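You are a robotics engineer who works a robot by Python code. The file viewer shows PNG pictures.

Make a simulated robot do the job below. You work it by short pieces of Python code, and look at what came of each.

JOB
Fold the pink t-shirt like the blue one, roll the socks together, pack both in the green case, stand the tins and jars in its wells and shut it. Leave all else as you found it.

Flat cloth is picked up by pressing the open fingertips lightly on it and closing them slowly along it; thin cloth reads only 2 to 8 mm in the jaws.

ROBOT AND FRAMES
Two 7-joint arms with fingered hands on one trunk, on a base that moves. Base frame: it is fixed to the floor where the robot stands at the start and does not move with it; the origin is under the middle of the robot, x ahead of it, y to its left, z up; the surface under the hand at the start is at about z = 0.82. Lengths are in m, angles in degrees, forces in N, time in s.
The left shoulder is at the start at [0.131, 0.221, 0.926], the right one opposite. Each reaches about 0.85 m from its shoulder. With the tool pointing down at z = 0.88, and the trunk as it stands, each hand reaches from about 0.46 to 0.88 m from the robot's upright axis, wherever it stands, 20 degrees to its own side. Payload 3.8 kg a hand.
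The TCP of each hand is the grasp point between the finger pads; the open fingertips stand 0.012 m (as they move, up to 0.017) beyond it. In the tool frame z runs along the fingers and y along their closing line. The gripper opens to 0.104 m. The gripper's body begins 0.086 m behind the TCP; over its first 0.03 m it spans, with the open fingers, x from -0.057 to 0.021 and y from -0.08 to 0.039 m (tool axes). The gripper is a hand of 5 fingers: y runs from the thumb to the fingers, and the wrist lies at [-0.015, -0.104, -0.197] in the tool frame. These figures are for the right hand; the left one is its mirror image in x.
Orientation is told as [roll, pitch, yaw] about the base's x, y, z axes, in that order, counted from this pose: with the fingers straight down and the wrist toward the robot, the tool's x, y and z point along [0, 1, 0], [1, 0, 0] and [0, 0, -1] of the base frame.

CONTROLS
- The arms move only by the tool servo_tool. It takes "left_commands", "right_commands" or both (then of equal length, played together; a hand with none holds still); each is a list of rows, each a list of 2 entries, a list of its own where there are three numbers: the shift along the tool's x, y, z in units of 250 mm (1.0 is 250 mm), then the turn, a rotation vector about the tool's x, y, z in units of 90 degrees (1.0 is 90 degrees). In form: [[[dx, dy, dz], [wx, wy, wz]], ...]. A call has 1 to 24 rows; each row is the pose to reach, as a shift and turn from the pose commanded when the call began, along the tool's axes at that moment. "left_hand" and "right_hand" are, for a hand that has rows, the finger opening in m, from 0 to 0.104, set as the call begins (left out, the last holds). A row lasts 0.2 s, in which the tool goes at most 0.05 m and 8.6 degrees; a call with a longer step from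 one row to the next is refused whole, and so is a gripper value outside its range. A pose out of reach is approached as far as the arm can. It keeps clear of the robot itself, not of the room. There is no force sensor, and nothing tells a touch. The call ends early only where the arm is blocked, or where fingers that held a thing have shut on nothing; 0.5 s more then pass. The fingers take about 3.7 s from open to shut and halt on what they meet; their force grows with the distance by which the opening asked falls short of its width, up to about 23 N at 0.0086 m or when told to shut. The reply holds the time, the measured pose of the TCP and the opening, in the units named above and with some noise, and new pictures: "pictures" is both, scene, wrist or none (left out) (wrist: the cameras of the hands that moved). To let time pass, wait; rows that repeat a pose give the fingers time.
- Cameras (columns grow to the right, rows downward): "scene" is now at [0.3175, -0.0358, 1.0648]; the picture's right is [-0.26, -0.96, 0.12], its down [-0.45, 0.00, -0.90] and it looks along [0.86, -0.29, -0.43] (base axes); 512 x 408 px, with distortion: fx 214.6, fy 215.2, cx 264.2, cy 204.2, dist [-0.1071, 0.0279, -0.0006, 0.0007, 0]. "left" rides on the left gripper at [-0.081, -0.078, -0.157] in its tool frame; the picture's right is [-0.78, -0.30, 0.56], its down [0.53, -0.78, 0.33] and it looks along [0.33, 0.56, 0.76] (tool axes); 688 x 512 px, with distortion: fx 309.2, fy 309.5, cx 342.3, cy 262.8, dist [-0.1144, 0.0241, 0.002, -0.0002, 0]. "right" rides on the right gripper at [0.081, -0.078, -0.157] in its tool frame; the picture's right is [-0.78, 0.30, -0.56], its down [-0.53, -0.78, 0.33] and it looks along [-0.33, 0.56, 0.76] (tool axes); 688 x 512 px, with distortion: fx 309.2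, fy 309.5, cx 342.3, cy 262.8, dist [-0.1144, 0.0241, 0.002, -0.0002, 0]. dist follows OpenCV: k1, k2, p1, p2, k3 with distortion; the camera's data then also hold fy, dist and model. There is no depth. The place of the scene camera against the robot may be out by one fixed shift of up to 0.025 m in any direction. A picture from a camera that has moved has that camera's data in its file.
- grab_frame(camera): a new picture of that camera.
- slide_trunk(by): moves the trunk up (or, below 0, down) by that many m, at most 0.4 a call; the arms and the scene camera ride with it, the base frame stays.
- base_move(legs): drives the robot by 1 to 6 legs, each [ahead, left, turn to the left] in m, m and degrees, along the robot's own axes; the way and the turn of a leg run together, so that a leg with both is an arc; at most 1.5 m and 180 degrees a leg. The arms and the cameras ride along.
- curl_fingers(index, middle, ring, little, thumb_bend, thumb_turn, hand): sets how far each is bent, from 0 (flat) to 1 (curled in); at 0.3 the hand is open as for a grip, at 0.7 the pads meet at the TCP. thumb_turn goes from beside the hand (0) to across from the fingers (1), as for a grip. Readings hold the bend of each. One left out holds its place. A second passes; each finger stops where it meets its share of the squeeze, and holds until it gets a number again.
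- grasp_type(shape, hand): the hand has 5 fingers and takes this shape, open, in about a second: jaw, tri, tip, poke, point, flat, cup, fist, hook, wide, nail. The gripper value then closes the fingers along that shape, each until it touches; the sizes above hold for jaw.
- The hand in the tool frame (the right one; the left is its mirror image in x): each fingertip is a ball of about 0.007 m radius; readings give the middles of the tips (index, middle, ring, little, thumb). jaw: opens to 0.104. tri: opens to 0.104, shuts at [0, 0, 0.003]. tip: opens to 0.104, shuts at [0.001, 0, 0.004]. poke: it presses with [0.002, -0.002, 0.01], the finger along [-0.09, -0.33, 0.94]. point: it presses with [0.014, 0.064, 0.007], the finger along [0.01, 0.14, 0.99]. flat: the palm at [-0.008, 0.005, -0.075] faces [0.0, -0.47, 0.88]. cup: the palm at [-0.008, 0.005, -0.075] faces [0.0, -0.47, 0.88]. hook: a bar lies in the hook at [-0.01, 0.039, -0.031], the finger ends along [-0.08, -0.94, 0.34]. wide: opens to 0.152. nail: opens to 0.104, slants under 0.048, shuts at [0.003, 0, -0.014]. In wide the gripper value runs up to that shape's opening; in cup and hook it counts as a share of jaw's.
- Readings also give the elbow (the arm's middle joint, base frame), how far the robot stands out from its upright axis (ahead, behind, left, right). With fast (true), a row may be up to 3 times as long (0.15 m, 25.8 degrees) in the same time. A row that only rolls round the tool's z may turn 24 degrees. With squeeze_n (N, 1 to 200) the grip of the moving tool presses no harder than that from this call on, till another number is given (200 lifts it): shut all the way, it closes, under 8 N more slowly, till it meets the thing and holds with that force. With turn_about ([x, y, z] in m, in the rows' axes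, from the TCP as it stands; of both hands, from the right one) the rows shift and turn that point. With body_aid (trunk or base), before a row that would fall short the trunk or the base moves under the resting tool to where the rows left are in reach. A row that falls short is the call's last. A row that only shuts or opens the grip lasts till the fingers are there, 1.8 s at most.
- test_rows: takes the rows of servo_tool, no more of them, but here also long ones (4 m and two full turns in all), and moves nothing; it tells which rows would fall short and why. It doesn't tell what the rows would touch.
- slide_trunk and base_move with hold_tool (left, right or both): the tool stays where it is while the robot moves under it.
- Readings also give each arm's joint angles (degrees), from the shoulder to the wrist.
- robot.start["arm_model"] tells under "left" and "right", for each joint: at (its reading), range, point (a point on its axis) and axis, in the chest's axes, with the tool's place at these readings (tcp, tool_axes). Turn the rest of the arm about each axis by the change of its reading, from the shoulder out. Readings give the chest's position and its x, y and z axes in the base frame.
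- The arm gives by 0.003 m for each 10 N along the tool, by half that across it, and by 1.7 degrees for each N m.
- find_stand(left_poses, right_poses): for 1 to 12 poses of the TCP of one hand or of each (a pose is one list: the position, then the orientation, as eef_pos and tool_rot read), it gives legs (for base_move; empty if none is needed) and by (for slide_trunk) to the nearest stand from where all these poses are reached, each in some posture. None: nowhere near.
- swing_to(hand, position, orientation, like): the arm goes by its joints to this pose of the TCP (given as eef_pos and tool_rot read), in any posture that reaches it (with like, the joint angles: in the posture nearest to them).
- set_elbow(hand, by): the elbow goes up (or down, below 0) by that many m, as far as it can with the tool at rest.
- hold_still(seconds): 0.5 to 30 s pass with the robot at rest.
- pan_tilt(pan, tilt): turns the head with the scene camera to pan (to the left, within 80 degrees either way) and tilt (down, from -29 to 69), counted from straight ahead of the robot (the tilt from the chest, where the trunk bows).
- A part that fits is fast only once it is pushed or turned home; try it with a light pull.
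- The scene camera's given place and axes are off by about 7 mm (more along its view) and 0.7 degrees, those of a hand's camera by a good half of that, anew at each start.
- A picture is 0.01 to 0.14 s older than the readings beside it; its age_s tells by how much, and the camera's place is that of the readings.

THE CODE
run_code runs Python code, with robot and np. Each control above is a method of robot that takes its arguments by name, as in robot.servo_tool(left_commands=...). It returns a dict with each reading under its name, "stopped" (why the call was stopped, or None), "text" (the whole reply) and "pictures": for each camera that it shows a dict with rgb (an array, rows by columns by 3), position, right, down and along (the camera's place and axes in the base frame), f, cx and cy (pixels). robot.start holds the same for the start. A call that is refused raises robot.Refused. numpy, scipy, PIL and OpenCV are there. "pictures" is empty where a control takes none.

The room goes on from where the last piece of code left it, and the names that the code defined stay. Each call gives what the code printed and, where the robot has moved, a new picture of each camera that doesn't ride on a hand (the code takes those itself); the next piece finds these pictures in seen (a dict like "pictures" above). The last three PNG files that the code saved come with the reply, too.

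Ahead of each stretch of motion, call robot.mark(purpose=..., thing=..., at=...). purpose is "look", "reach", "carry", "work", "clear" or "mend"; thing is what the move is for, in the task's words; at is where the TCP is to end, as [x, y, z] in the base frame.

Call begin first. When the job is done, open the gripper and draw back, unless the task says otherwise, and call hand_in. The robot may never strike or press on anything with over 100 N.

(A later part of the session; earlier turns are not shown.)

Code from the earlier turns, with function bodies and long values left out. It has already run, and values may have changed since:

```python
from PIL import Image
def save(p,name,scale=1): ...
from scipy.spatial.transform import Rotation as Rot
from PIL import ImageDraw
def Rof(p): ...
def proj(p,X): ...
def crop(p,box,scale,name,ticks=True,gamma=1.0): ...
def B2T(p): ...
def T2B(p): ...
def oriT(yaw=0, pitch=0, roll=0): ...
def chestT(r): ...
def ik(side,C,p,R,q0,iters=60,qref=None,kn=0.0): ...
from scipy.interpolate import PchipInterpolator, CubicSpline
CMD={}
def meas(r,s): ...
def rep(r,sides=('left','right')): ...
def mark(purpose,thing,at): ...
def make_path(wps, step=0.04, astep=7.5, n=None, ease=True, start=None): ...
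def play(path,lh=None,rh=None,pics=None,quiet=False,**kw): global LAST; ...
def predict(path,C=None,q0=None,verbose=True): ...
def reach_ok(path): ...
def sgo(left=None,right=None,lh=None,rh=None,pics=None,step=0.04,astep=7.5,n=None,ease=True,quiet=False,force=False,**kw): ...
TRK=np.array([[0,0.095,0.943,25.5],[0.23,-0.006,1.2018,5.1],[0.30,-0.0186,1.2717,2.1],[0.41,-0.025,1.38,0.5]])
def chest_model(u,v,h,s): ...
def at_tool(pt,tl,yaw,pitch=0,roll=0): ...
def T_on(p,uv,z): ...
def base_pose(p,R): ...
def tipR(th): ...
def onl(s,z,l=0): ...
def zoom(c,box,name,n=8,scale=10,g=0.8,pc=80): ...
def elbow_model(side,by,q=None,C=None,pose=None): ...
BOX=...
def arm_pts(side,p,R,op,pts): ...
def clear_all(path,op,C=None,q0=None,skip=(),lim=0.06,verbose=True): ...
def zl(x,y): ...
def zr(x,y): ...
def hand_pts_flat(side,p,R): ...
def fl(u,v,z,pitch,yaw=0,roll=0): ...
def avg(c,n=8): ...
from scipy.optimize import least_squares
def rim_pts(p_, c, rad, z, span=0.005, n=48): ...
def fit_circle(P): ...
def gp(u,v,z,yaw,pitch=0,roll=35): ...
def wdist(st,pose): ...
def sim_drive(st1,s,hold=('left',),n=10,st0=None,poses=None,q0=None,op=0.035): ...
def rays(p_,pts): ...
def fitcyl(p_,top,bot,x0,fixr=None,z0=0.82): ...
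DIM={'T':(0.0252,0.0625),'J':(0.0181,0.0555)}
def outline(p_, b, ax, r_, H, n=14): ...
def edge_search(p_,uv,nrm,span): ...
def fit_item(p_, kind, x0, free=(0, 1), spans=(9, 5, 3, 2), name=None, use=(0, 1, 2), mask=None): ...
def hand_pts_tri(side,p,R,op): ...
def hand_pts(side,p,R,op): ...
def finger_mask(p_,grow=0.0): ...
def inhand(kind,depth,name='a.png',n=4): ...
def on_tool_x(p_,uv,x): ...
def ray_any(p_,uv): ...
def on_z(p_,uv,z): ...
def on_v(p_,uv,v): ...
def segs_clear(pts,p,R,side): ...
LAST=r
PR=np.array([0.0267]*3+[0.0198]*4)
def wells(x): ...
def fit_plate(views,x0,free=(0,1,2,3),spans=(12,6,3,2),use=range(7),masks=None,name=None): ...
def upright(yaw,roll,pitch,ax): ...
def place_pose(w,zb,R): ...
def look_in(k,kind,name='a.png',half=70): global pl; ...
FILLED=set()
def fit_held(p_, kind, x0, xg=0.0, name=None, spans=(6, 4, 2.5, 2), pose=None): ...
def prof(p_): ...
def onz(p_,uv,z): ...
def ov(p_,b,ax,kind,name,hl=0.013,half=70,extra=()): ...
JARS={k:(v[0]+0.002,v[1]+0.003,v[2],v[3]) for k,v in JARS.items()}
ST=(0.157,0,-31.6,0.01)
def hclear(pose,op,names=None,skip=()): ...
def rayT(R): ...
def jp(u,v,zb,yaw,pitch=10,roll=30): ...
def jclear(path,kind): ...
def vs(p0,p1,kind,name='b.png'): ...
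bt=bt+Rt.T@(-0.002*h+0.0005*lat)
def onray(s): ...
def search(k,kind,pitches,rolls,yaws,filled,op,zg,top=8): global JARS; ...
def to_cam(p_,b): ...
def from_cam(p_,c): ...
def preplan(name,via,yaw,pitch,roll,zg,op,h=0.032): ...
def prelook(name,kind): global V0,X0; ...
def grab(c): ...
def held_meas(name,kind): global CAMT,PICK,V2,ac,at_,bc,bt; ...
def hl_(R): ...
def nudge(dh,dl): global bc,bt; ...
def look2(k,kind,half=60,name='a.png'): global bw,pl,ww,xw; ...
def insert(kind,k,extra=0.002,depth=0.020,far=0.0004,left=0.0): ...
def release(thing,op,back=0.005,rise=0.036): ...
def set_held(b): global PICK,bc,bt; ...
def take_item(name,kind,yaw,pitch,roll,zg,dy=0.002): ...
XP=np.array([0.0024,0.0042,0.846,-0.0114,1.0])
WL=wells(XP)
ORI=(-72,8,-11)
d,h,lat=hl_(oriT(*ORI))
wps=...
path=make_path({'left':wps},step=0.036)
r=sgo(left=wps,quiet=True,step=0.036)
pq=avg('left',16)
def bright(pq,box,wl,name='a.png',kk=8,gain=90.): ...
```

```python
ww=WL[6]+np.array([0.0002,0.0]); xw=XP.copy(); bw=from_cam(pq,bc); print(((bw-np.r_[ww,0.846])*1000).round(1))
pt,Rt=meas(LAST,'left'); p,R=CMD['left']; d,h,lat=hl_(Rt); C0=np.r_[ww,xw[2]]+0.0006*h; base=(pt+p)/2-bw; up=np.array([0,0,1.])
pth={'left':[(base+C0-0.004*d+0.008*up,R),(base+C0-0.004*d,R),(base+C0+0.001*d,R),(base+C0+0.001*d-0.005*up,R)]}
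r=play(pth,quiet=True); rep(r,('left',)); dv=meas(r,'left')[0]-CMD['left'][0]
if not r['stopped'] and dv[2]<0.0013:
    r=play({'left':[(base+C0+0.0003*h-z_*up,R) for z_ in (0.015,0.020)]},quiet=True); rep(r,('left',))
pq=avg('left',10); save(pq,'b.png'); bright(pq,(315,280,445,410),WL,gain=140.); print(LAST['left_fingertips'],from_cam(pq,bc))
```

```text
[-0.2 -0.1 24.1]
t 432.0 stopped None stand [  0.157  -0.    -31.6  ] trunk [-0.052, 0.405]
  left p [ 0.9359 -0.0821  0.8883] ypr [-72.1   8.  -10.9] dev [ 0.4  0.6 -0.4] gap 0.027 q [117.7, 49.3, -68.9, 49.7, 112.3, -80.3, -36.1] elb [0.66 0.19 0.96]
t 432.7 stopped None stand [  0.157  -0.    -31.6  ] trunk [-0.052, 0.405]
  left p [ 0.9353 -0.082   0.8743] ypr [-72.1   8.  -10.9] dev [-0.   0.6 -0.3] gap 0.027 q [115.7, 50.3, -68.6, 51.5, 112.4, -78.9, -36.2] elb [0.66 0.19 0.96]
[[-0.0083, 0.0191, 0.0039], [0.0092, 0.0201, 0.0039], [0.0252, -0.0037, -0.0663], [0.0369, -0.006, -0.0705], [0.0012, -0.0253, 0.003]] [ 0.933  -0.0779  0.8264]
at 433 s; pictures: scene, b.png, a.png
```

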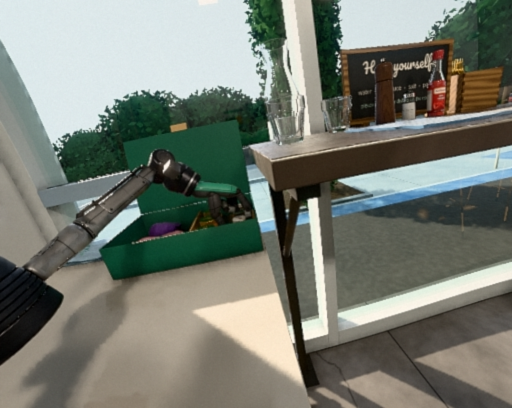

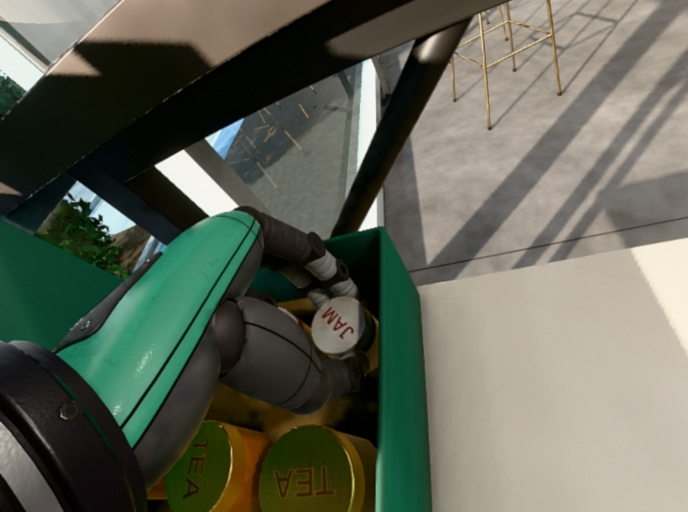

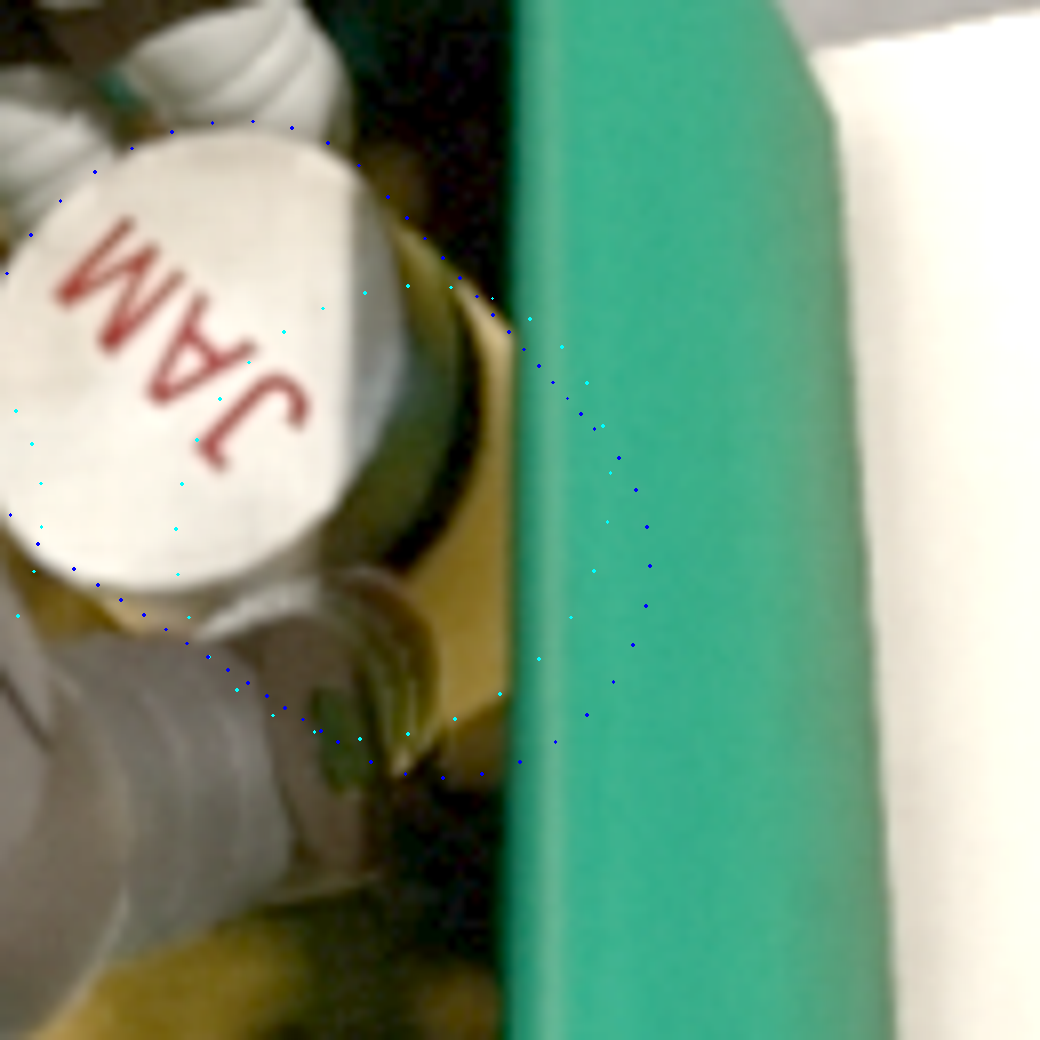

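```python
FILLED.add(6); JARS['W6']=(*ww,0.0188,0.88)
release('jam jar',0.042,back=0.0035,rise=0.045)
pb=avg('left',6); save(pb,'a.png'); ps=avg('scene',10); crop(ps,(80,100,300,290),5,'b.png',gamma=0.7)
```

```text
t 435.4 stopped None stand [  0.157  -0.    -31.6  ] trunk [-0.052, 0.405]
  left p [ 0.9343 -0.0792  0.919 ] ypr [-72.    8.  -10.9] dev [ 0.1  0.1 -0.1] gap 0.0411 q [120.7, 47.4, -67.2, 46.6, 110.4, -84.1, -35.2] elb [0.66 0.18 0.98]
at 435 s; pictures: scene, a.png, b.png
```

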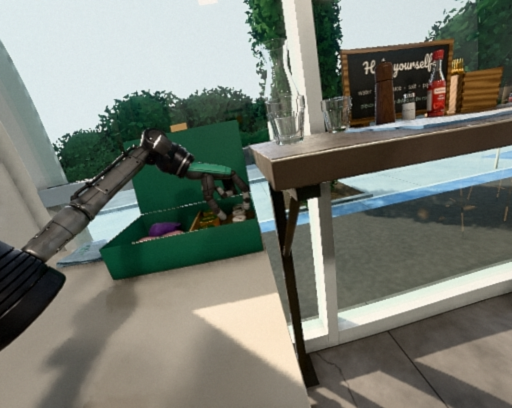

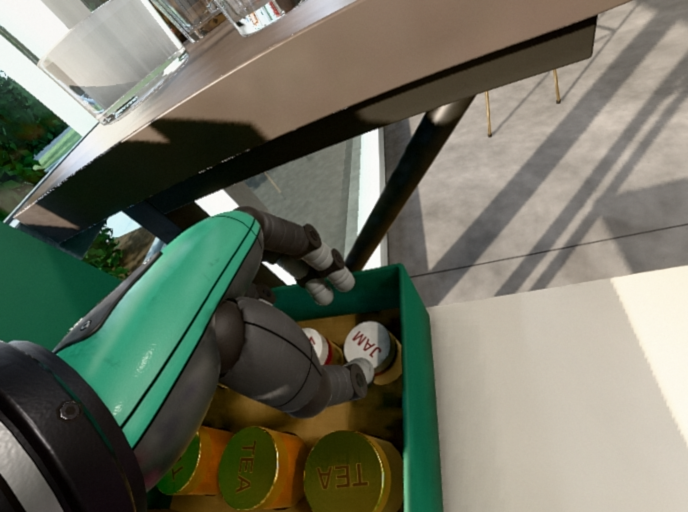

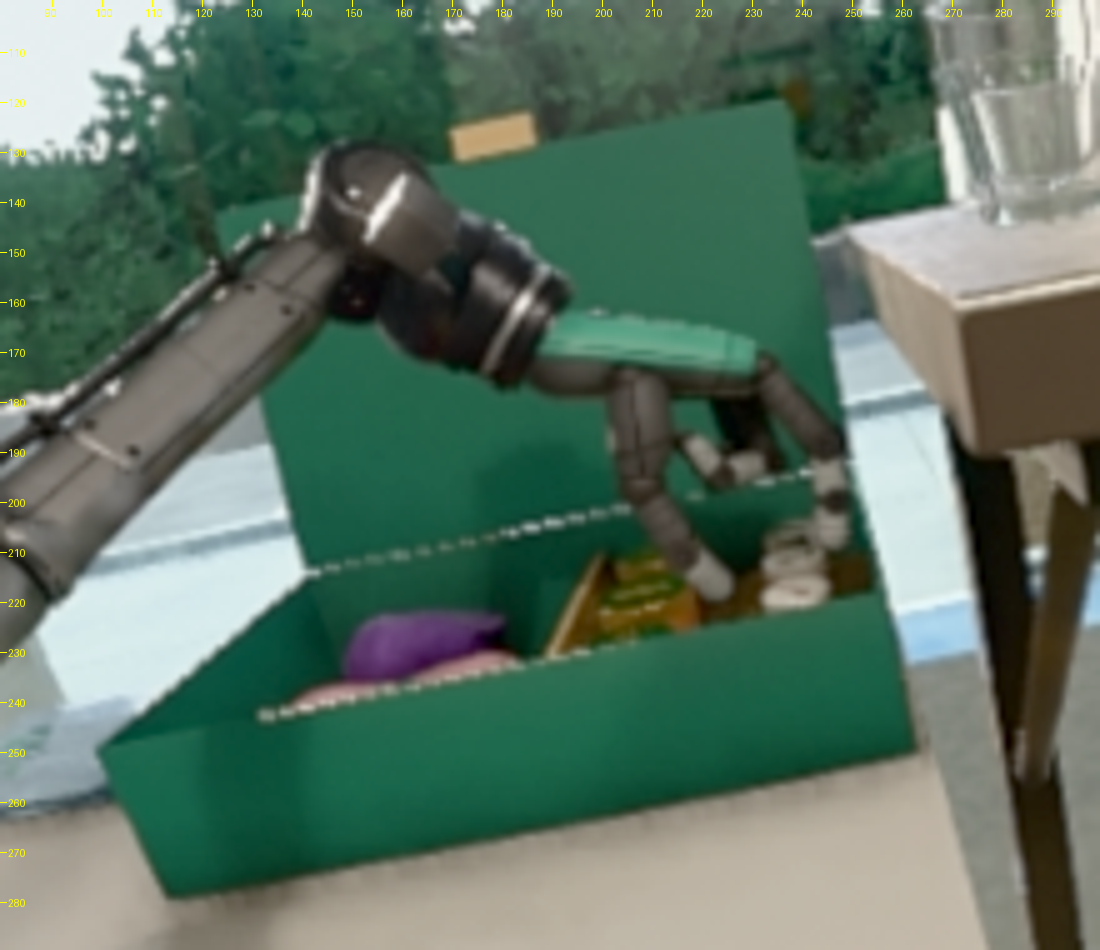

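```python
for k in (1,2):
    print(k,fit_item(pb,'T',(*WL[k],0.8265),free=(0,1,2),use=(1,),spans=(5,3,2),mask=lambda uv:(uv[:,1]<508)&finger_mask(pb,3)(uv)))
for nm,uv in dict(TL=(123,141.5),TR=(236.5,119.5),tabBL=(170.5,132),tabBR=(187,128.5),tabTL=(169.5,125.5),tabTR=(186,122),HL=(141.5,214),HR=(250,192)).items():
    o,d=ray_any(ps,np.array(uv,float)); print(nm,[(o+d*(u_-o[0])/d[0]).round(3) for u_ in (1.13,1.16,1.19)])
```

```text
1 (array([1.0168, 0.003 , 0.8242, 0.    , 0.    ]), 0.13, 11, 11)
2 (array([0.9469, 0.004 , 0.8228, 0.    , 0.    ]), 0.17, 13, 13)
TL [array([1.13 , 0.197, 1.139]), array([1.16 , 0.211, 1.141]), array([1.19 , 0.224, 1.144])]
TR [array([ 1.13 , -0.141,  1.136]), array([ 1.16 , -0.142,  1.138]), array([ 1.19 , -0.144,  1.141])]
tabBL [array([1.13 , 0.055, 1.137]), array([1.16 , 0.062, 1.139]), array([1.19 , 0.07 , 1.142])]
tabBR [array([1.13 , 0.006, 1.137]), array([1.16 , 0.011, 1.14 ]), array([1.19 , 0.016, 1.142])]
tabTL [array([1.13 , 0.053, 1.155]), array([1.16 , 0.06 , 1.158]), array([1.19 , 0.068, 1.161])]
tabTR [array([1.13 , 0.004, 1.156]), array([1.16 , 0.009, 1.159]), array([1.19 , 0.015, 1.162])]
HL [array([1.13 , 0.216, 0.915]), array([1.16 , 0.23 , 0.907]), array([1.19 , 0.245, 0.9  ])]
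HR [array([ 1.13 , -0.139,  0.912]), array([ 1.16 , -0.14 ,  0.904]), array([ 1.19 , -0.141,  0.896])]
at 435 s; pictures: none, as the robot has not moved
```

```python
HG=np.array([1.132,0.046,0.903]); YL=-2.0; RZ=Rot.from_euler('z',YL,degrees=True).as_matrix()
def er(ph): a=np.radians(ph); return RZ@np.array([-np.cos(a),0,np.sin(a)])
def en(ph): a=np.radians(ph); return RZ@np.array([np.sin(a),0,np.cos(a)])
def lidpt(ph,r,n,dv=0.0): return HG+r*er(ph)+n*en(ph)+RZ@np.array([0,dv,0])
OP=0.04; YF=OP/2+0.0075; FT=np.array([0,YF,0.004]); TT=np.array([0,-YF,0.003])
def by_finger(ph,r,n,th,yaw=0): return at_tool(lidpt(ph,r,n),FT,YL+yaw,th,0)
def by_thumb(ph,r,n,th,yaw=0): return at_tool(lidpt(ph,r,n),TT,YL+yaw,th,0)
def lid_gap(pose,ph,op=OP,L=0.233,LT=0.254):
    c,rr=hand_pts('left',pose[0],pose[1],op); q=c-HG; r=q@er(ph); n=q@en(ph); v=q@(RZ@np.array([0,1.,0]))
    dn=np.maximum(0,np.maximum(-n,n-0.004))
    d1=np.sqrt(dn**2+np.maximum(0,r-L)**2); d2=np.sqrt(dn**2+np.maximum(0,r-LT)**2+np.maximum(0,np.abs(v)-0.026)**2); d=np.minimum(d1,d2)-rr
    return dict(fing=round(float(d[:24].min()),4),ring=round(float(d[24:48].min()),4),thumb=round(float(d[48:60].min()),4),rest=round(float(d[60:].min()),4))
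for s_ in (0.01,0.06,0.11,0.16): C=chest_model(0.157,0,-31.6,s_); print(s_,(C[0]+C[1]@np.array([0.04,0.221,0])).round(3),[round(float(wdist((0.157,0,-31.6,s_),by_finger(101,0.245,0.02,th))),3) for th in (35,45,55)],[round(float(wdist((0.157,0,-31.6,s_),by_finger(101,0.275,0.02,th))),3) for th in (35,45,55)])
for th in (35,45,55):
    for r_ in (0.238,0.245): print(th,r_,lid_gap(by_finger(101,r_,0.0112,th),101))
```

```text
0.01 [0.379 0.123 0.939] [0.666, 0.638, 0.618] [0.684, 0.655, 0.634]
0.06 [0.356 0.137 1.002] [0.664, 0.64, 0.624] [0.68, 0.654, 0.637]
0.11 [0.336 0.149 1.062] [0.667, 0.646, 0.634] [0.68, 0.658, 0.644]
0.16 [0.319 0.16  1.12 ] [0.672, 0.655, 0.647] [0.683, 0.664, 0.655]
35 0.238 {'fing': -0.0067, 'ring': 0.0157, 'thumb': 0.0205, 'rest': 0.1146}
35 0.245 {'fing': -0.0055, 'ring': 0.018, 'thumb': 0.0205, 'rest': 0.1157}
45 0.238 {'fing': -0.0078, 'ring': 0.0183, 'thumb': 0.0132, 'rest': 0.1171}
45 0.245 {'fing': -0.007, 'ring': 0.0188, 'thumb': 0.0132, 'rest': 0.1171}
55 0.238 {'fing': -0.0078, 'ring': 0.0202, 'thumb': 0.0049, 'rest': 0.1159}
55 0.245 {'fing': -0.0078, 'ring': 0.0202, 'thumb': 0.0049, 'rest': 0.1159}
at 435 s; pictures: none, as the robot has not moved
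```

```python
print(LAST['stands out'],robot.start['stands out']); print(TRK)
print(LAST['text'][:1800])
save(V0,'a.png')
```

```text
[0.77, 0.37, 0.52, 0.54] [0.55, 0.32, 0.51, 0.52]
[[ 0.      0.095   0.943  25.5   ]
 [ 0.23   -0.006   1.2018  5.1   ]
 [ 0.3    -0.0186  1.2717  2.1   ]
 [ 0.41   -0.025   1.38    0.5   ]]
time_s: 435.4
left_eef_pos: [0.8403, -0.4161, 0.919]
left_tool_rot: [-10.9, -8.0, -93.5]
left_finger_gap: 0.0411
left_shape: tri
left_bend: [0.53, 0.54, 0.95, 0.96, 0.54, 1.0]
left_fingertips: [[-0.0095, 0.0277, 0.0042], [0.0094, 0.028, 0.0043], [0.0247, -0.0062, -0.0548], [0.0369, -0.0095, -0.0621], [-0.0007, -0.0293, 0.0028]]
left_joint angles: [120.7, 47.4, -67.2, 46.6, 110.4, -84.1, -35.2]
left_elbow: [0.6799, -0.075, 0.9751]
right_eef_pos: [0.055, -0.5236, 0.8644]
right_tool_rot: [0.5, -15.1, 1.7]
right_finger_gap: 0.034
right_shape: jaw
right_bend: [0.58, 0.57, 0.58, 0.58, 0.57, 1.0]
right_fingertips: [[0.006, 0.0232, 0.004], [-0.0109, 0.0229, 0.0048], [-0.0275, 0.0232, -0.0004], [-0.0419, 0.0256, -0.0119], [0.0, -0.0239, 0.0031]]
right_joint angles: [10.2, 42.0, 70.7, 132.8, 118.1, -111.5, -26.3]
right_elbow: [-0.155, -0.388, 0.7439]
left joints allow a turn about the tool's z of: [10.0, -130.0]
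trunk travel left (down, up): [-0.052, 0.405]
robot x, y, heading: [0.1458, -0.0579, -53.1]
stands out: [0.77, 0.37, 0.52, 0.54]
chest position: [0.1959, -0.1261, 0.9552]
chest axes: [[0.5495, -0.7268, -0.412], [0.7977, 0.6031, -0.0001], [0.2486, -0.3286, 0.9112]]
head pan, tilt: [24.9, -3.1]
at 435 s; pictures: a.png
```

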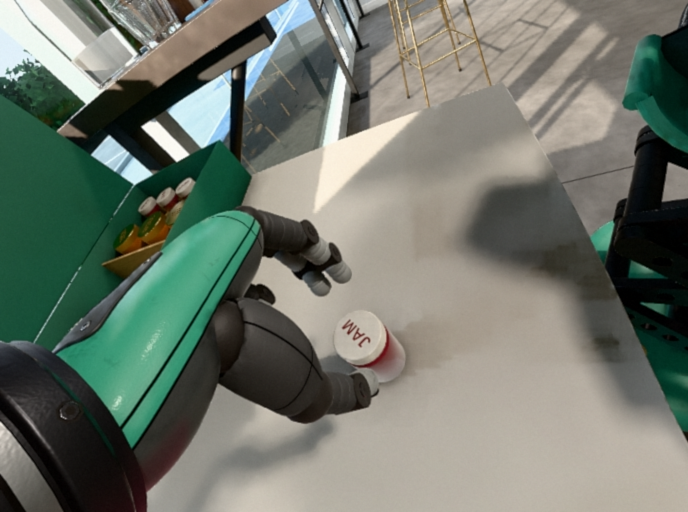

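```python
VH=RZ@np.array([0,1.,0]); EDGE=0.186
def side_R(ph,de,psi):
    n=en(ph); a=np.radians(de); y=np.cos(a)*n+np.sin(a)*VH; z=np.sin(a)*n-np.cos(a)*VH; R=np.stack([np.cross(y,z),y,z],1)
    return Rot.from_rotvec(n*np.radians(psi)*SG).as_matrix()@R
SG=1; SG=1 if side_R(0,0,30)[:,2]@er(0)<0 else -1; print(SG)
def side_pose(ph,r,n,out,de,psi,tip,op):
    R=side_R(ph,de,psi); tl=np.array([0,op/2+0.0075,0.004]) if tip=='f' else np.array([0,-op/2-0.0075,0.003]); return (lidpt(ph,r,n,EDGE+out)-R@tl,R)
def side_gap(pose,ph,op,L=0.233):
    c,rr=hand_pts('left',pose[0],pose[1],op); q=c-HG; r=q@er(ph); n=q@en(ph); v=q@VH
    d=np.sqrt(np.maximum(0,np.maximum(-n,n-0.004))**2+np.maximum(0,r-L)**2+np.maximum(0,v-EDGE)**2)-rr
    return dict(fing=round(float(d[:24].min()),4),ring=round(float(d[24:48].min()),4),thumb=round(float(d[48:60].min()),4),rest=round(float(d[60:].min()),3))
for op in (0.055,0.07):
  for de in (35,42,50):
    for r_,psi in ((0.12,0),(0.15,-10),(0.17,-20)):
        a=side_pose(101,r_,0.024,0.012,de,psi,'f',op); b=side_pose(101,r_,0.024,-0.012,de,psi,'f',op)
        print(op,de,r_,psi,round(float(wdist(ST,a)),3),round(float(wdist(ST,b)),3),side_gap(b,101,op))
```

```text
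1
0.055 35 0.12 0 0.628 0.619 {'fing': 0.0083, 'ring': 0.0079, 'thumb': 0.0267, 'rest': 0.106}
0.055 35 0.15 -10 0.632 0.624 {'fing': 0.0074, 'ring': 0.0053, 'thumb': 0.0267, 'rest': 0.105}
0.055 35 0.17 -20 0.632 0.624 {'fing': 0.006, 'ring': 0.0039, 'thumb': 0.0267, 'rest': 0.103}
0.055 42 0.12 0 0.61 0.603 {'fing': 0.0059, 'ring': 0.0077, 'thumb': 0.0215, 'rest': 0.106}
0.055 42 0.15 -10 0.617 0.609 {'fing': 0.0046, 'ring': 0.0065, 'thumb': 0.0215, 'rest': 0.106}
0.055 42 0.17 -20 0.619 0.612 {'fing': 0.003, 'ring': 0.0064, 'thumb': 0.0215, 'rest': 0.105}
0.055 50 0.12 0 0.595 0.589 {'fing': 0.0026, 'ring': 0.0086, 'thumb': 0.0146, 'rest': 0.108}
0.055 50 0.15 -10 0.604 0.598 {'fing': 0.0012, 'ring': 0.0086, 'thumb': 0.0146, 'rest': 0.107}
0.055 50 0.17 -20 0.61 0.604 {'fing': -0.0004, 'ring': 0.0086, 'thumb': 0.0146, 'rest': 0.107}
0.07 35 0.12 0 0.621 0.613 {'fing': 0.0083, 'ring': 0.0112, 'thumb': 0.039, 'rest': 0.11}
0.07 35 0.15 -10 0.625 0.617 {'fing': 0.0074, 'ring': 0.0101, 'thumb': 0.039, 'rest': 0.109}
0.07 35 0.17 -20 0.626 0.618 {'fing': 0.006, 'ring': 0.01, 'thumb': 0.039, 'rest': 0.108}
0.07 42 0.12 0 0.604 0.596 {'fing': 0.0059, 'ring': 0.012, 'thumb': 0.0326, 'rest': 0.111}
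0.07 42 0.15 -10 0.611 0.603 {'fing': 0.0046, 'ring': 0.012, 'thumb': 0.0326, 'rest': 0.11}
0.07 42 0.17 -20 0.614 0.607 {'fing': 0.003, 'ring': 0.012, 'thumb': 0.0326, 'rest': 0.11}
0.07 50 0.12 0 0.589 0.583 {'fing': 0.0026, 'ring': 0.0134, 'thumb': 0.0242, 'rest': 0.112}
0.07 50 0.15 -10 0.599 0.593 {'fing': 0.0012, 'ring': 0.0134, 'thumb': 0.0242, 'rest': 0.112}
0.07 50 0.17 -20 0.605 0.599 {'fing': -0.0004, 'ring': 0.0134, 'thumb': 0.0242, 'rest': 0.112}
at 435 s; pictures: none, as the robot has not moved
```

```python
PH0=101
def mid_pose(ph,r,n,out,de,psi): return (lidpt(ph,r,n,EDGE+out)-side_R(ph,de,psi)@np.array([0,0,0.0035]),side_R(ph,de,psi))
p,R=CMD['left']
PRE=side_pose(PH0,0.125,-0.02,0.028,50,0,'f',0.06)
from scipy.spatial.transform import Slerp
sl=Slerp([0,1],Rot.from_matrix([R,PRE[1]])); print('turn',np.degrees(np.linalg.norm(Rot.from_matrix(PRE[1]@R.T).as_rotvec())))
wpA=[(p+[0,0.012,0.035],sl(0.05).as_matrix()),(np.array([0.95,0.03,1.01]),sl(0.3).as_matrix()),(np.array([1.02,0.17,1.035]),sl(0.7).as_matrix()),PRE]
pathA=make_path({'left':wpA}); sv=BOX.pop('lid2'); o,qe=clear_all(pathA,0.06,lim=0.04); 
print([side_gap(P,PH0,0.06) for P in pathA['left'][-3:]])
hook=[side_pose(PH0,0.125,0.012,0.022,50,0,'f',0.06),side_pose(PH0,0.125,0.025,0.006,49,0,'f',0.06),side_pose(PH0,0.125,0.025,-0.012,48,0,'f',0.06)]
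o,qe2=clear_all({'left':hook},0.06,q0=qe,lim=0.04); print([side_gap(P,PH0,0.06) for P in hook],[round(float(wdist(ST,P)),3) for P in hook])
def arc(ph):
    t=(PH0-ph)/PH0; de=np.interp(ph,[5,50,PH0],[-22,12,48]); psi=np.interp(ph,[5,PH0],[30,0]); r_=np.interp(ph,[5,80,PH0],[0.18,0.13,0.125]); out=np.interp(ph,[5,50,PH0],[-0.022,-0.02,-0.028])
    n=np.interp(ph,[5,50,PH0],[0.008,0.014,0.004]); return mid_pose(ph,r_,n,out,de,psi)
phs=np.linspace(PH0,6,20); pa_=[arc(a) for a in phs]
q=qe2
for a,P in zip(phs,pa_):
    o,q=clear_all({'left':[P]},0.03,q0=q,lim=0.04,verbose=False,skip=('lid',)); print(round(a),q['left'].round(0),round(float(wdist(ST,P)),3),side_gap(P,a,0.03),{k:v[0] for k,v in o.items()})
```

```text
turn 132.12894732198396
left 19 rows err 0.000 mg 31 [113.  79. -64.  61.  66. -33. 101.] elb [0.59 0.32 0.95]
{'l:front': (0.027, 0, 'thumb'), 'l:right': (0.036, 0, 'finger'), 'l:counter': (0.037, 0, 'finger')}
[{'fing': 0.0398, 'ring': 0.0821, 'thumb': 0.0942, 'rest': 0.181}, {'fing': 0.0288, 'ring': 0.0703, 'thumb': 0.0721, 'rest': 0.166}, {'fing': 0.0272, 'ring': 0.0651, 'thumb': 0.0618, 'rest': 0.158}]
left 3 rows err 0.000 mg 40 [115.  66. -63.  45.  70. -30.  91.] elb [0.63 0.27 0.95]
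{'l:lid': (0.032, 2, 'finger')}
[{'fing': 0.0162, 'ring': 0.0362, 'thumb': 0.0298, 'rest': 0.126}, {'fing': 0.0142, 'ring': 0.0161, 'thumb': 0.0178, 'rest': 0.11}, {'fing': 0.0041, 'ring': 0.0088, 'thumb': 0.0187, 'rest': 0.108}] [0.587, 0.596, 0.592]
101 [116.  64. -62.  40.  74. -30.  85.] 0.599 {'fing': 0.0012, 'ring': 0.0088, 'thumb': 0.0042, 'rest': 0.105} {}
96 [111.  67. -59.  44.  84. -25.  74.] 0.594 {'fing': 0.0033, 'ring': 0.0083, 'thumb': 0.0042, 'rest': 0.102} {}
91 [106.  69. -54.  45.  99. -22.  57.] 0.592 {'fing': 0.0054, 'ring': 0.0087, 'thumb': 0.0042, 'rest': 0.1} {}
86 [ 99.  70. -46.  45. 115. -22.  37.] 0.591 {'fing': 0.0077, 'ring': 0.0098, 'thumb': 0.004, 'rest': 0.098} {}
81 [ 92.  69. -36.  45. 127. -25.  19.] 0.593 {'fing': 0.0102, 'ring': 0.0115, 'thumb': 0.0038, 'rest': 0.097} {}
76 [ 88.  68. -28.  43. 134. -29.   5.] 0.595 {'fing': 0.0128, 'ring': 0.0132, 'thumb': 0.0036, 'rest': 0.095} {'l:table': 0.034}
71 [ 86.  67. -22.  41. 138. -35.  -6.] 0.599 {'fing': 0.0154, 'ring': 0.0151, 'thumb': 0.0032, 'rest': 0.094} {'l:table': 0.029}
66 [ 86.  66. -18.  38. 141. -41. -14.] 0.602 {'fing': 0.018, 'ring': 0.0172, 'thumb': 0.0028, 'rest': 0.093} {'l:table': 0.027}
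61 [ 86.  65. -15.  36. 142. -47. -21.] 0.605 {'fing': 0.0207, 'ring': 0.0195, 'thumb': 0.0023, 'rest': 0.092} {'l:table': 0.027}
56 [ 87.  65. -14.  33. 143. -52. -28.] 0.608 {'fing': 0.0229, 'ring': 0.022, 'thumb': 0.0017, 'rest': 0.091} {'l:table': 0.029}
51 [ 87.  65. -13.  31. 143. -58. -33.] 0.61 {'fing': 0.0247, 'ring': 0.0245, 'thumb': 0.0011, 'rest': 0.091} {'l:table': 0.03}
46 [ 86.  65. -11.  31. 144. -62. -38.] 0.61 {'fing': 0.0246, 'ring': 0.0255, 'thumb': 0.0016, 'rest': 0.09} {'l:table': 0.029}
41 [ 84.  66. -10.  32. 145. -66. -43.] 0.609 {'fing': 0.0241, 'ring': 0.0263, 'thumb': 0.0025, 'rest': 0.089} {'l:table': 0.026}
36 [ 80.  67.  -8.  34. 147. -68. -47.] 0.608 {'fing': 0.0234, 'ring': 0.0269, 'thumb': 0.0032, 'rest': 0.088} {'l:table': 0.022}
31 [ 75.  68.  -5.  36. 149. -70. -52.] 0.604 {'fing': 0.0227, 'ring': 0.0276, 'thumb': 0.0038, 'rest': 0.087} {'l:table': 0.016}
26 [ 68.  70.  -2.  40. 151. -71. -57.] 0.6 {'fing': 0.0219, 'ring': 0.0281, 'thumb': 0.0043, 'rest': 0.086} {'l:table': 0.01}
21 [ 60.  71.   3.  44. 153. -71. -61.] 0.595 {'fing': 0.021, 'ring': 0.0287, 'thumb': 0.0046, 'rest': 0.085} {'l:table': 0.005}
16 [ 50.  72.   9.  48. 155. -70. -67.] 0.588 {'fing': 0.02, 'ring': 0.0292, 'thumb': 0.0037, 'rest': 0.084} {'l:left': 0.03, 'l:table': -0.0}
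11 [ 40.  72.  16.  52. 156. -70. -71.] 0.581 {'fing': 0.0189, 'ring': 0.0296, 'thumb': 0.0027, 'rest': 0.082} {'l:left': 0.016, 'l:table': -0.007}
6 [ 31.  71.  24.  56. 155. -69. -76.] 0.573 {'fing': 0.0177, 'ring': 0.0301, 'thumb': 0.0017, 'rest': 0.081} {'l:front': 0.031, 'l:left': 0.001, 'l:table': -0.016}
at 435 s; pictures: none, as the robot has not moved
```

```python
def mkarc(DE,PS,RR,PHK=(5,30,55,80,PH0)):
    def arc(ph):
        f=lambda Y:float(PchipInterpolator(PHK,Y)(np.clip(ph,PHK[0],PHK[-1])))
        return mid_pose(ph,f(RR),f([0.008,0.012,0.012,0.008,0.004]),f([-0.021,-0.019,-0.02,-0.025,-0.028]),f(DE),f(PS))
    return arc
def simarc(arc,n=20,show=4):
    q=dict(qe2)['left']; C=chestT(LAST)
    for i,a in enumerate(np.linspace(PH0,6,n)):
        P=arc(a); q,e,pts=ik('left',C,P[0],P[1],q)
        if i%show==0 or i==n-1: o,_=clear_all({'left':[P]},0.03,q0={'left':q},lim=0.05,verbose=False,skip=('lid',)); print(round(a),q.round(0),'elb',pts[3].round(2),'wr',pts[5].round(2),round(float(wdist(ST,P)),3),side_gap(P,a,0.03),{k:v[0] for k,v in o.items()})
for DE,PS in [([-25,-8,15,36,48],[50,48,38,18,0]),([-30,-18,5,33,48],[55,55,50,25,0])]:
    arc=mkarc(DE,PS,[0.18,0.165,0.145,0.13,0.125]); simarc(arc,show=2); print()
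```

```text
101 [116.  64. -62.  40.  74. -30.  85.] elb [0.63 0.26 0.96] wr [0.95 0.27 1.05] 0.599 {'fing': 0.0012, 'ring': 0.0088, 'thumb': 0.0042, 'rest': 0.105} {}
91 [108.  70. -58.  47.  91. -21.  62.] elb [0.62 0.29 0.94] wr [0.94 0.29 1.03] 0.588 {'fing': 0.0036, 'ring': 0.0105, 'thumb': 0.0036, 'rest': 0.101} {}
81 [ 97.  73. -46.  50. 116. -20.  25.] elb [0.61 0.3  0.93] wr [0.93 0.31 1.02] 0.583 {'fing': 0.0072, 'ring': 0.0141, 'thumb': 0.0033, 'rest': 0.097} {}
71 [ 87.  74. -33.  51. 131. -25.  -2.] elb [0.6  0.31 0.92] wr [0.92 0.34 1.01] 0.582 {'fing': 0.0126, 'ring': 0.0183, 'thumb': 0.0029, 'rest': 0.092} {'l:table': 0.043}
61 [ 80.  77. -26.  54. 138. -31. -19.] elb [0.59 0.32 0.92] wr [0.9  0.35 1.01] 0.577 {'fing': 0.019, 'ring': 0.0225, 'thumb': 0.0025, 'rest': 0.085} {'l:table': 0.042}
51 [ 67.  83. -18.  59. 149. -32. -32.] elb [0.57 0.34 0.92] wr [0.88 0.37 1.02] 0.566 {'fing': 0.023, 'ring': 0.0252, 'thumb': 0.003, 'rest': 0.076} {'l:table': 0.049}
41 [128.  92. -88.  66. 164. -32. -47.] elb [0.54 0.37 0.94] wr [0.86 0.37 1.02] 0.551 {'fing': 0.0233, 'ring': 0.027, 'thumb': 0.0033, 'rest': 0.066} {}
31 [128.  98. -89.  72. 164. -33. -54.] elb [0.52 0.38 0.94] wr [0.84 0.38 1.01] 0.533 {'fing': 0.0231, 'ring': 0.0293, 'thumb': 0.0031, 'rest': 0.063} {}
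21 [ 139.  103. -100.   78.  164.  -33.  -63.] elb [0.5  0.39 0.92] wr [0.82 0.38 0.98] 0.515 {'fing': 0.0217, 'ring': 0.031, 'thumb': 0.0013, 'rest': 0.064} {'l:left': 0.048, 'l:table': 0.044}
11 [ 148.  108. -110.   83.  164.  -33.  -73.] elb [0.48 0.39 0.9 ] wr [0.81 0.38 0.95] 0.5 {'fing': 0.019, 'ring': 0.0312, 'thumb': 0.0, 'rest': 0.066} {'l:front': 0.03, 'l:left': 0.019, 'l:table': 0.02}
6 [ 154.  111. -115.   85.  164.  -34.  -78.] elb [0.48 0.39 0.88] wr [0.8  0.38 0.94] 0.495 {'fing': 0.0173, 'ring': 0.0309, 'thumb': -0.0008, 'rest': 0.067} {'l:front': 0.015, 'l:left': 0.003, 'l:table': 0.005}

101 [116.  64. -62.  40.  74. -30.  85.] elb [0.63 0.26 0.96] wr [0.95 0.27 1.05] 0.599 {'fing': 0.0012, 'ring': 0.0088, 'thumb': 0.0042, 'rest': 0.105} {}
91 [109.  69. -57.  45.  93. -24.  54.] elb [0.62 0.28 0.94] wr [0.94 0.29 1.04] 0.592 {'fing': 0.0034, 'ring': 0.0116, 'thumb': 0.0039, 'rest': 0.101} {}
81 [102.  71. -47.  46. 112. -26.  20.] elb [0.61 0.29 0.94] wr [0.93 0.32 1.03] 0.591 {'fing': 0.0077, 'ring': 0.0155, 'thumb': 0.0039, 'rest': 0.096} {}
71 [101.  73. -42.  46. 118. -34.  -1.] elb [0.61 0.3  0.94] wr [0.92 0.34 1.04] 0.591 {'fing': 0.0152, 'ring': 0.0191, 'thumb': 0.0038, 'rest': 0.086} {}
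61 [102.  76. -42.  49. 115. -41.  -9.] elb [0.6  0.31 0.94] wr [0.9  0.35 1.06] 0.585 {'fing': 0.0215, 'ring': 0.0227, 'thumb': 0.0033, 'rest': 0.069} {}
51 [ 99.  81. -42.  56. 118. -43. -14.] elb [0.58 0.33 0.94] wr [0.88 0.36 1.07] 0.572 {'fing': 0.0233, 'ring': 0.0252, 'thumb': 0.0033, 'rest': 0.057} {}
41 [ 93.  89. -43.  64. 126. -41. -21.] elb [0.55 0.36 0.95] wr [0.86 0.36 1.07] 0.554 {'fing': 0.0229, 'ring': 0.0281, 'thumb': 0.0029, 'rest': 0.053} {}
31 [ 89.  97. -49.  73. 141. -35. -33.] elb [0.52 0.38 0.96] wr [0.84 0.36 1.05] 0.531 {'fing': 0.0221, 'ring': 0.031, 'thumb': -0.0009, 'rest': 0.056} {}
21 [ 94. 104. -62.  81. 158. -29. -51.] elb [0.49 0.39 0.97] wr [0.82 0.37 1.02] 0.508 {'fing': 0.0206, 'ring': 0.0328, 'thumb': -0.0035, 'rest': 0.06} {'l:left': 0.05}
11 [116. 108. -84.  88. 164. -26. -67.] elb [0.47 0.4  0.94] wr [0.8  0.37 0.98] 0.486 {'fing': 0.0178, 'ring': 0.0328, 'thumb': -0.0048, 'rest': 0.064} {'l:front': 0.035, 'l:left': 0.02}
6 [130. 110. -97.  90. 164. -25. -74.] elb [0.47 0.4  0.92] wr [0.79 0.37 0.96] 0.478 {'fing': 0.0163, 'ring': 0.0322, 'thumb': -0.0051, 'rest': 0.065} {'l:front': 0.017, 'l:left': 0.005, 'l:table': 0.042}
at 435 s; pictures: none, as the robot has not moved
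```

```python
def mkarc2(PHK,DE,PS,RR,OUT,NN):
    def arc(ph):
        f=lambda Y:float(PchipInterpolator(PHK,Y)(np.clip(ph,PHK[0],PHK[-1])))
        return mid_pose(ph,f(RR),f(NN),f(OUT),f(DE),f(PS))
    return arc
def thumb_in(P,ph,op=0.03):
    q=P[0]+P[1]@np.array([0,-op/2-0.0075,0.003])-HG; f=P[0]+P[1]@np.array([0,op/2+0.0075,0.004])-HG; return np.array([q@er(ph),q@VH-EDGE,q@en(ph),f@er(ph),f@VH-EDGE]).round(3)
def simarc(arc,n=24,show=2):
    q=dict(qe2)['left']; C=chestT(LAST)
    for i,a in enumerate(np.linspace(PH0,6,n)):
        P=arc(a); q,e,pts=ik('left',C,P[0],P[1],q)
        if i%show==0 or i==n-1: o,_=clear_all({'left':[P]},0.03,q0={'left':q},lim=0.05,verbose=False,skip=('lid',)); print(round(a),q.round(0),'e',pts[3].round(2),'w',pts[5].round(2),round(float(wdist(ST,P)),3),list(side_gap(P,a,0.03).values()),thumb_in(P,a),{k:v[0] for k,v in o.items()})
PHK=(5,25,45,65,85,PH0)
for DE,PS,RR in [([-27,-12,5,24,40,48],[88,85,68,42,15,0],[0.213,0.214,0.21,0.18,0.14,0.125]),([-25,-10,10,28,42,48],[90,90,80,55,20,0],[0.213,0.214,0.214,0.195,0.145,0.125])]:
    arc=mkarc2(PHK,DE,PS,RR,[-0.03,-0.028,-0.022,-0.022,-0.026,-0.028],[0.010,0.013,0.012,0.009,0.006,0.004]); simarc(arc); print()
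```

```text
101 [116.  64. -62.  40.  74. -30.  85.] e [0.63 0.26 0.96] w [0.95 0.27 1.05] 0.599 [0.0012, 0.0088, 0.0042, 0.105] [ 0.125 -0.044 -0.011  0.125 -0.012] {}
93 [110.  70. -60.  47.  84. -23.  70.] e [0.62 0.28 0.95] w [0.94 0.28 1.04] 0.589 [0.0026, 0.0103, 0.0042, 0.103] [ 0.129 -0.042 -0.011  0.133 -0.012] {}
84 [105.  73. -54.  51. 102. -19.  44.] e [0.61 0.3  0.94] w [0.92 0.3  1.03] 0.582 [0.0042, 0.0131, 0.0044, 0.1] [ 0.137 -0.039 -0.012  0.144 -0.012] {}
76 [100.  76. -46.  54. 114. -22.  19.] e [0.6  0.31 0.94] w [0.91 0.32 1.04] 0.577 [0.0074, 0.017, 0.0045, 0.096] [ 0.151 -0.035 -0.012  0.161 -0.013] {}
68 [ 98.  81. -44.  59. 116. -25.   7.] e [0.58 0.33 0.94] w [0.89 0.33 1.06] 0.565 [0.012, 0.0192, 0.0046, 0.088] [ 0.169 -0.03  -0.012  0.18  -0.015] {}
60 [ 96.  88. -45.  69. 112. -26.   4.] e [0.56 0.35 0.95] w [0.86 0.33 1.08] 0.542 [0.013, 0.0187, 0.0043, 0.079] [ 0.185 -0.027 -0.012  0.195 -0.017] {}
51 [ 95.  96. -46.  80. 101. -25.  11.] e [0.53 0.37 0.96] w [0.82 0.32 1.1 ] 0.51 [0.0222, 0.0164, 0.0037, 0.08] [ 0.201 -0.024 -0.011  0.207 -0.02 ] {}
43 [ 91. 104. -47.  92.  83. -21.  26.] e [0.49 0.39 0.98] w [0.79 0.3  1.09] 0.472 [0.0234, 0.0179, 0.0032, 0.085] [ 0.21  -0.022 -0.01   0.211 -0.022] {}
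35 [ 92. 110. -52. 103.  54. -23.  52.] e [0.46 0.4  0.99] w [0.76 0.28 1.08] 0.43 [0.0239, 0.0214, 0.0025, 0.088] [ 0.215 -0.024 -0.01   0.211 -0.025] {}
27 [ 99. 113. -61. 112.  34. -29.  67.] e [0.45 0.41 0.98] w [0.73 0.25 1.05] 0.393 [0.0238, 0.0258, 0.0016, 0.092] [ 0.219 -0.027 -0.009  0.209 -0.028] {}
18 [105. 115. -71. 118.  19. -31.  78.] e [0.44 0.41 0.96] w [0.72 0.25 1.01] 0.368 [0.0227, 0.0286, -0.0001, 0.095] [ 0.221 -0.029 -0.009  0.207 -0.029] {}
10 [111. 117. -81. 122.   4. -33.  88.] e [0.43 0.41 0.95] w [0.71 0.24 0.98] 0.35 [0.0205, 0.0298, -0.0005, 0.096] [ 0.223 -0.029 -0.009  0.204 -0.03 ] {'l:front': 0.026, 'l:left': 0.03}
6 [114. 118. -87. 123.  -4. -33.  94.] e [0.42 0.41 0.94] w [0.7  0.24 0.95] 0.345 [0.019, 0.0299, -0.0006, 0.096] [ 0.224 -0.03  -0.01   0.203 -0.03 ] {'l:front': 0.009, 'l:left': 0.018}

101 [116.  64. -62.  40.  74. -30.  85.] e [0.63 0.26 0.96] w [0.95 0.27 1.05] 0.599 [0.0012, 0.0088, 0.0042, 0.105] [ 0.125 -0.044 -0.011  0.125 -0.012] {}
93 [112.  70. -61.  48.  80. -23.  73.] e [0.62 0.29 0.95] w [0.94 0.28 1.04] 0.587 [0.0018, 0.0111, 0.004, 0.103] [ 0.131 -0.043 -0.011  0.136 -0.012] {}
84 [108.  74. -59.  53.  90. -18.  52.] e [0.61 0.3  0.94] w [0.92 0.29 1.04] 0.578 [0.0022, 0.0141, 0.0038, 0.101] [ 0.141 -0.04  -0.011  0.151 -0.012] {}
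76 [108.  79. -57.  59.  96. -19.  32.] e [0.59 0.32 0.95] w [0.9  0.31 1.06] 0.566 [0.0048, 0.0168, 0.0039, 0.096] [ 0.16  -0.035 -0.011  0.175 -0.013] {}
68 [109.  84. -57.  68.  89. -22.  26.] e [0.57 0.34 0.95] w [0.87 0.31 1.09] 0.544 [0.0048, 0.0164, 0.0039, 0.087] [ 0.181 -0.029 -0.011  0.198 -0.015] {}
60 [109.  91. -58.  79.  77. -23.  30.] e [0.55 0.36 0.95] w [0.83 0.3  1.1 ] 0.514 [0.0151, 0.013, 0.0037, 0.085] [ 0.195 -0.026 -0.011  0.21  -0.018] {}
51 [108.  97. -59.  90.  60. -26.  40.] e [0.52 0.38 0.96] w [0.8  0.28 1.1 ] 0.477 [0.0214, 0.0141, 0.0033, 0.088] [ 0.206 -0.024 -0.011  0.217 -0.02 ] {}
43 [108. 103. -61. 100.  45. -29.  51.] e [0.49 0.39 0.96] w [0.77 0.27 1.08] 0.442 [0.0233, 0.0191, 0.003, 0.09] [ 0.211 -0.023 -0.01   0.217 -0.022] {}
35 [109. 107. -65. 108.  34. -34.  60.] e [0.48 0.4  0.96] w [0.75 0.25 1.07] 0.409 [0.024, 0.0229, 0.0026, 0.092] [ 0.215 -0.025 -0.01   0.213 -0.025] {}
27 [110. 110. -70. 115.  25. -37.  68.] e [0.46 0.4  0.95] w [0.73 0.23 1.04] 0.381 [0.024, 0.0267, 0.002, 0.094] [ 0.218 -0.028 -0.009  0.21  -0.028] {}
18 [112. 114. -77. 120.  14. -37.  78.] e [0.44 0.41 0.95] w [0.71 0.23 1.01] 0.36 [0.023, 0.0288, 0.0004, 0.095] [ 0.22  -0.029 -0.009  0.207 -0.029] {}
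10 [116. 116. -86. 123.   0. -36.  89.] e [0.43 0.41 0.94] w [0.7  0.23 0.97] 0.345 [0.0207, 0.0296, -0.0002, 0.096] [ 0.222 -0.03  -0.01   0.205 -0.03 ] {'l:front': 0.025, 'l:left': 0.03}
6 [118. 117. -91. 124.  -8. -37.  94.] e [0.43 0.41 0.93] w [0.7  0.23 0.95] 0.341 [0.0193, 0.0296, -0.0001, 0.096] [ 0.223 -0.03  -0.01   0.203 -0.03 ] {'l:front': 0.008, 'l:left': 0.018}
at 435 s; pictures: none, as the robot has not moved
```

```python
mark('reach','lid of the green case',hook[-1][0])
A1={'left':pathA['left'][:8]}; print([np.round(P[0],3) for P in A1['left']])
print(predict(A1),reach_ok(A1))
r=play(A1,lh=0.06,quiet=True); rep(r,('left',))
VM=avg('left',8); save(VM,'a.png',scale=2)
```

```text
[array([ 0.934, -0.073,  0.94 ]), array([ 0.935, -0.058,  0.965]), array([ 0.937, -0.037,  0.982]), array([ 0.941, -0.014,  0.994]), array([0.945, 0.01 , 1.004]), array([0.95 , 0.032, 1.01 ]), array([0.956, 0.053, 1.016]), array([0.964, 0.074, 1.021])]
left 8 rows; err 0.000 mg 31 min clr wall,counter,table [0.27 0.04 0.07] end q [115.  79. -60.  69. 121. -58.   4.] elb [0.59 0.32 0.95]
True True
t 437.4 stopped None stand [  0.157  -0.    -31.6  ] trunk [-0.052, 0.405]
  left p [0.9647 0.0755 1.0216] ypr [-19.5  22.3 -43.8] dev [0.6 1.5 0.5] gap 0.0588 q [114.7, 79.5, -59.8, 68.7, 120.6, -58.5, 3.5] elb [0.59 0.32 0.95]
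at 437 s; pictures: scene, a.png
```

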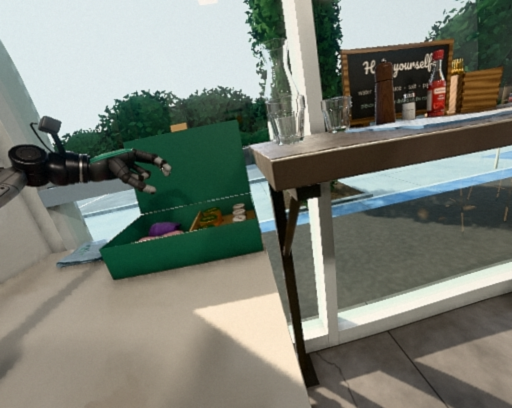

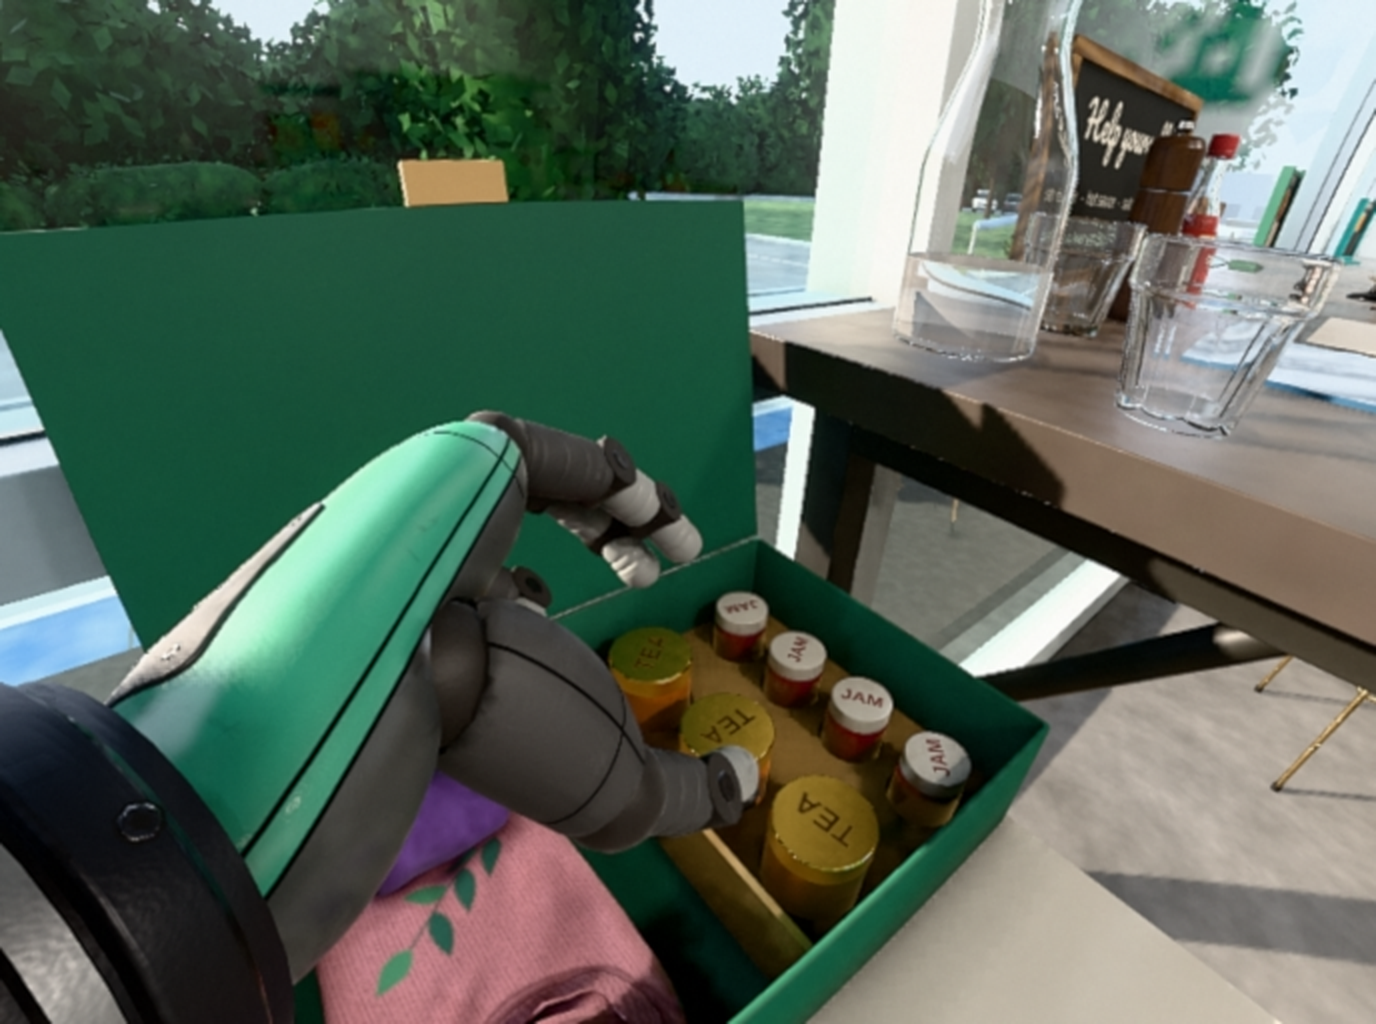

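```python
for k in (0,2,3,4,5,6):
    kind='T' if k<3 else 'J'; print(k,fit_item(VM,kind,(*WL[k],0.824),free=(2,),use=(1,),spans=(5,3,2),mask=finger_mask(VM,3)))
crop(VM,(340,240,420,300),10,'a.png',gamma=0.6); crop(VM,(480,330,560,430),8,'b.png',gamma=0.6)
print('front right',[T_on(VM,(524,362),z) for z in (0.90,0.903)],T_on(VM,(505,407),0.82),'hinge',[T_on(VM,uv,0.903) for uv in ((378,268),(280,307))])
def lidfit(x):
    hu,hv,yl,ph,L,W_=x; Rz=Rot.from_euler('z',yl,degrees=True).as_matrix(); a=np.radians(ph); e=Rz@[-np.cos(a),0,np.sin(a)]; vv=Rz@[0,1.,0]; H=np.array([hu,hv,0.9035]); res=[]
    res+=list(proj(VM,T2B(H))-[378,268]); res+=list(proj(VM,T2B(H+L*e))-[371.5,100.5])
    def ld(P0,P1,uv):
        o,d=ray_any(VM,np.array(uv,float)); nn=np.cross(P0-o,P1-o); return 309*(d@nn)/np.linalg.norm(nn)
    res+=[ld(H,H+vv,(280,307)),ld(H+L*e,H+L*e+vv,(2,116.8)),ld(H+L*e,H+L*e+vv,(202,103)),ld(H+W_*vv,H+W_*vv+e,(1,164)),ld(H+W_*vv,H+W_*vv+e,(70,322))]
    return np.array(res)
s_=least_squares(lidfit,[1.125,-0.135,-2,101,0.233,0.37],x_scale=[.01,.01,1,1,.01,.01],diff_step=None,jac='3-point'); print(s_.x.round(4),s_.fun.round(1))
```

```text
0 (array([ 1.0859, -0.0009,  0.824 ,  0.    ,  0.    ]), 0.26, 15, 18)
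2 (array([0.943 , 0.0038, 0.8241, 0.    , 0.    ]), 0.21, 18, 18)
3 (array([ 1.0916, -0.0832,  0.824 ,  0.    ,  0.    ]), 0.25, 18, 18)
4 (array([ 1.0384, -0.0814,  0.8232,  0.    ,  0.    ]), 0.22, 18, 18)
5 (array([ 0.9852, -0.0797,  0.8238,  0.    ,  0.    ]), 0.25, 18, 18)
6 (array([ 0.932 , -0.0779,  0.8232,  0.    ,  0.    ]), 0.38, 18, 18)
front right [array([ 0.8965, -0.1255,  0.9   ]), array([ 0.8959, -0.122 ,  0.903 ])] [ 0.8929 -0.1284  0.82  ] hinge [array([ 1.1266, -0.1282,  0.903 ]), array([1.1342, 0.0354, 0.903 ])]
[ 1.1243 -0.1269 -3.6815 99.8475  0.2347  0.3648] [ 0.5  0.6 -0.2 -1.9 -0.6  1.4  0.4  0.8 -0.8]
at 437 s; pictures: a.png, b.png
```

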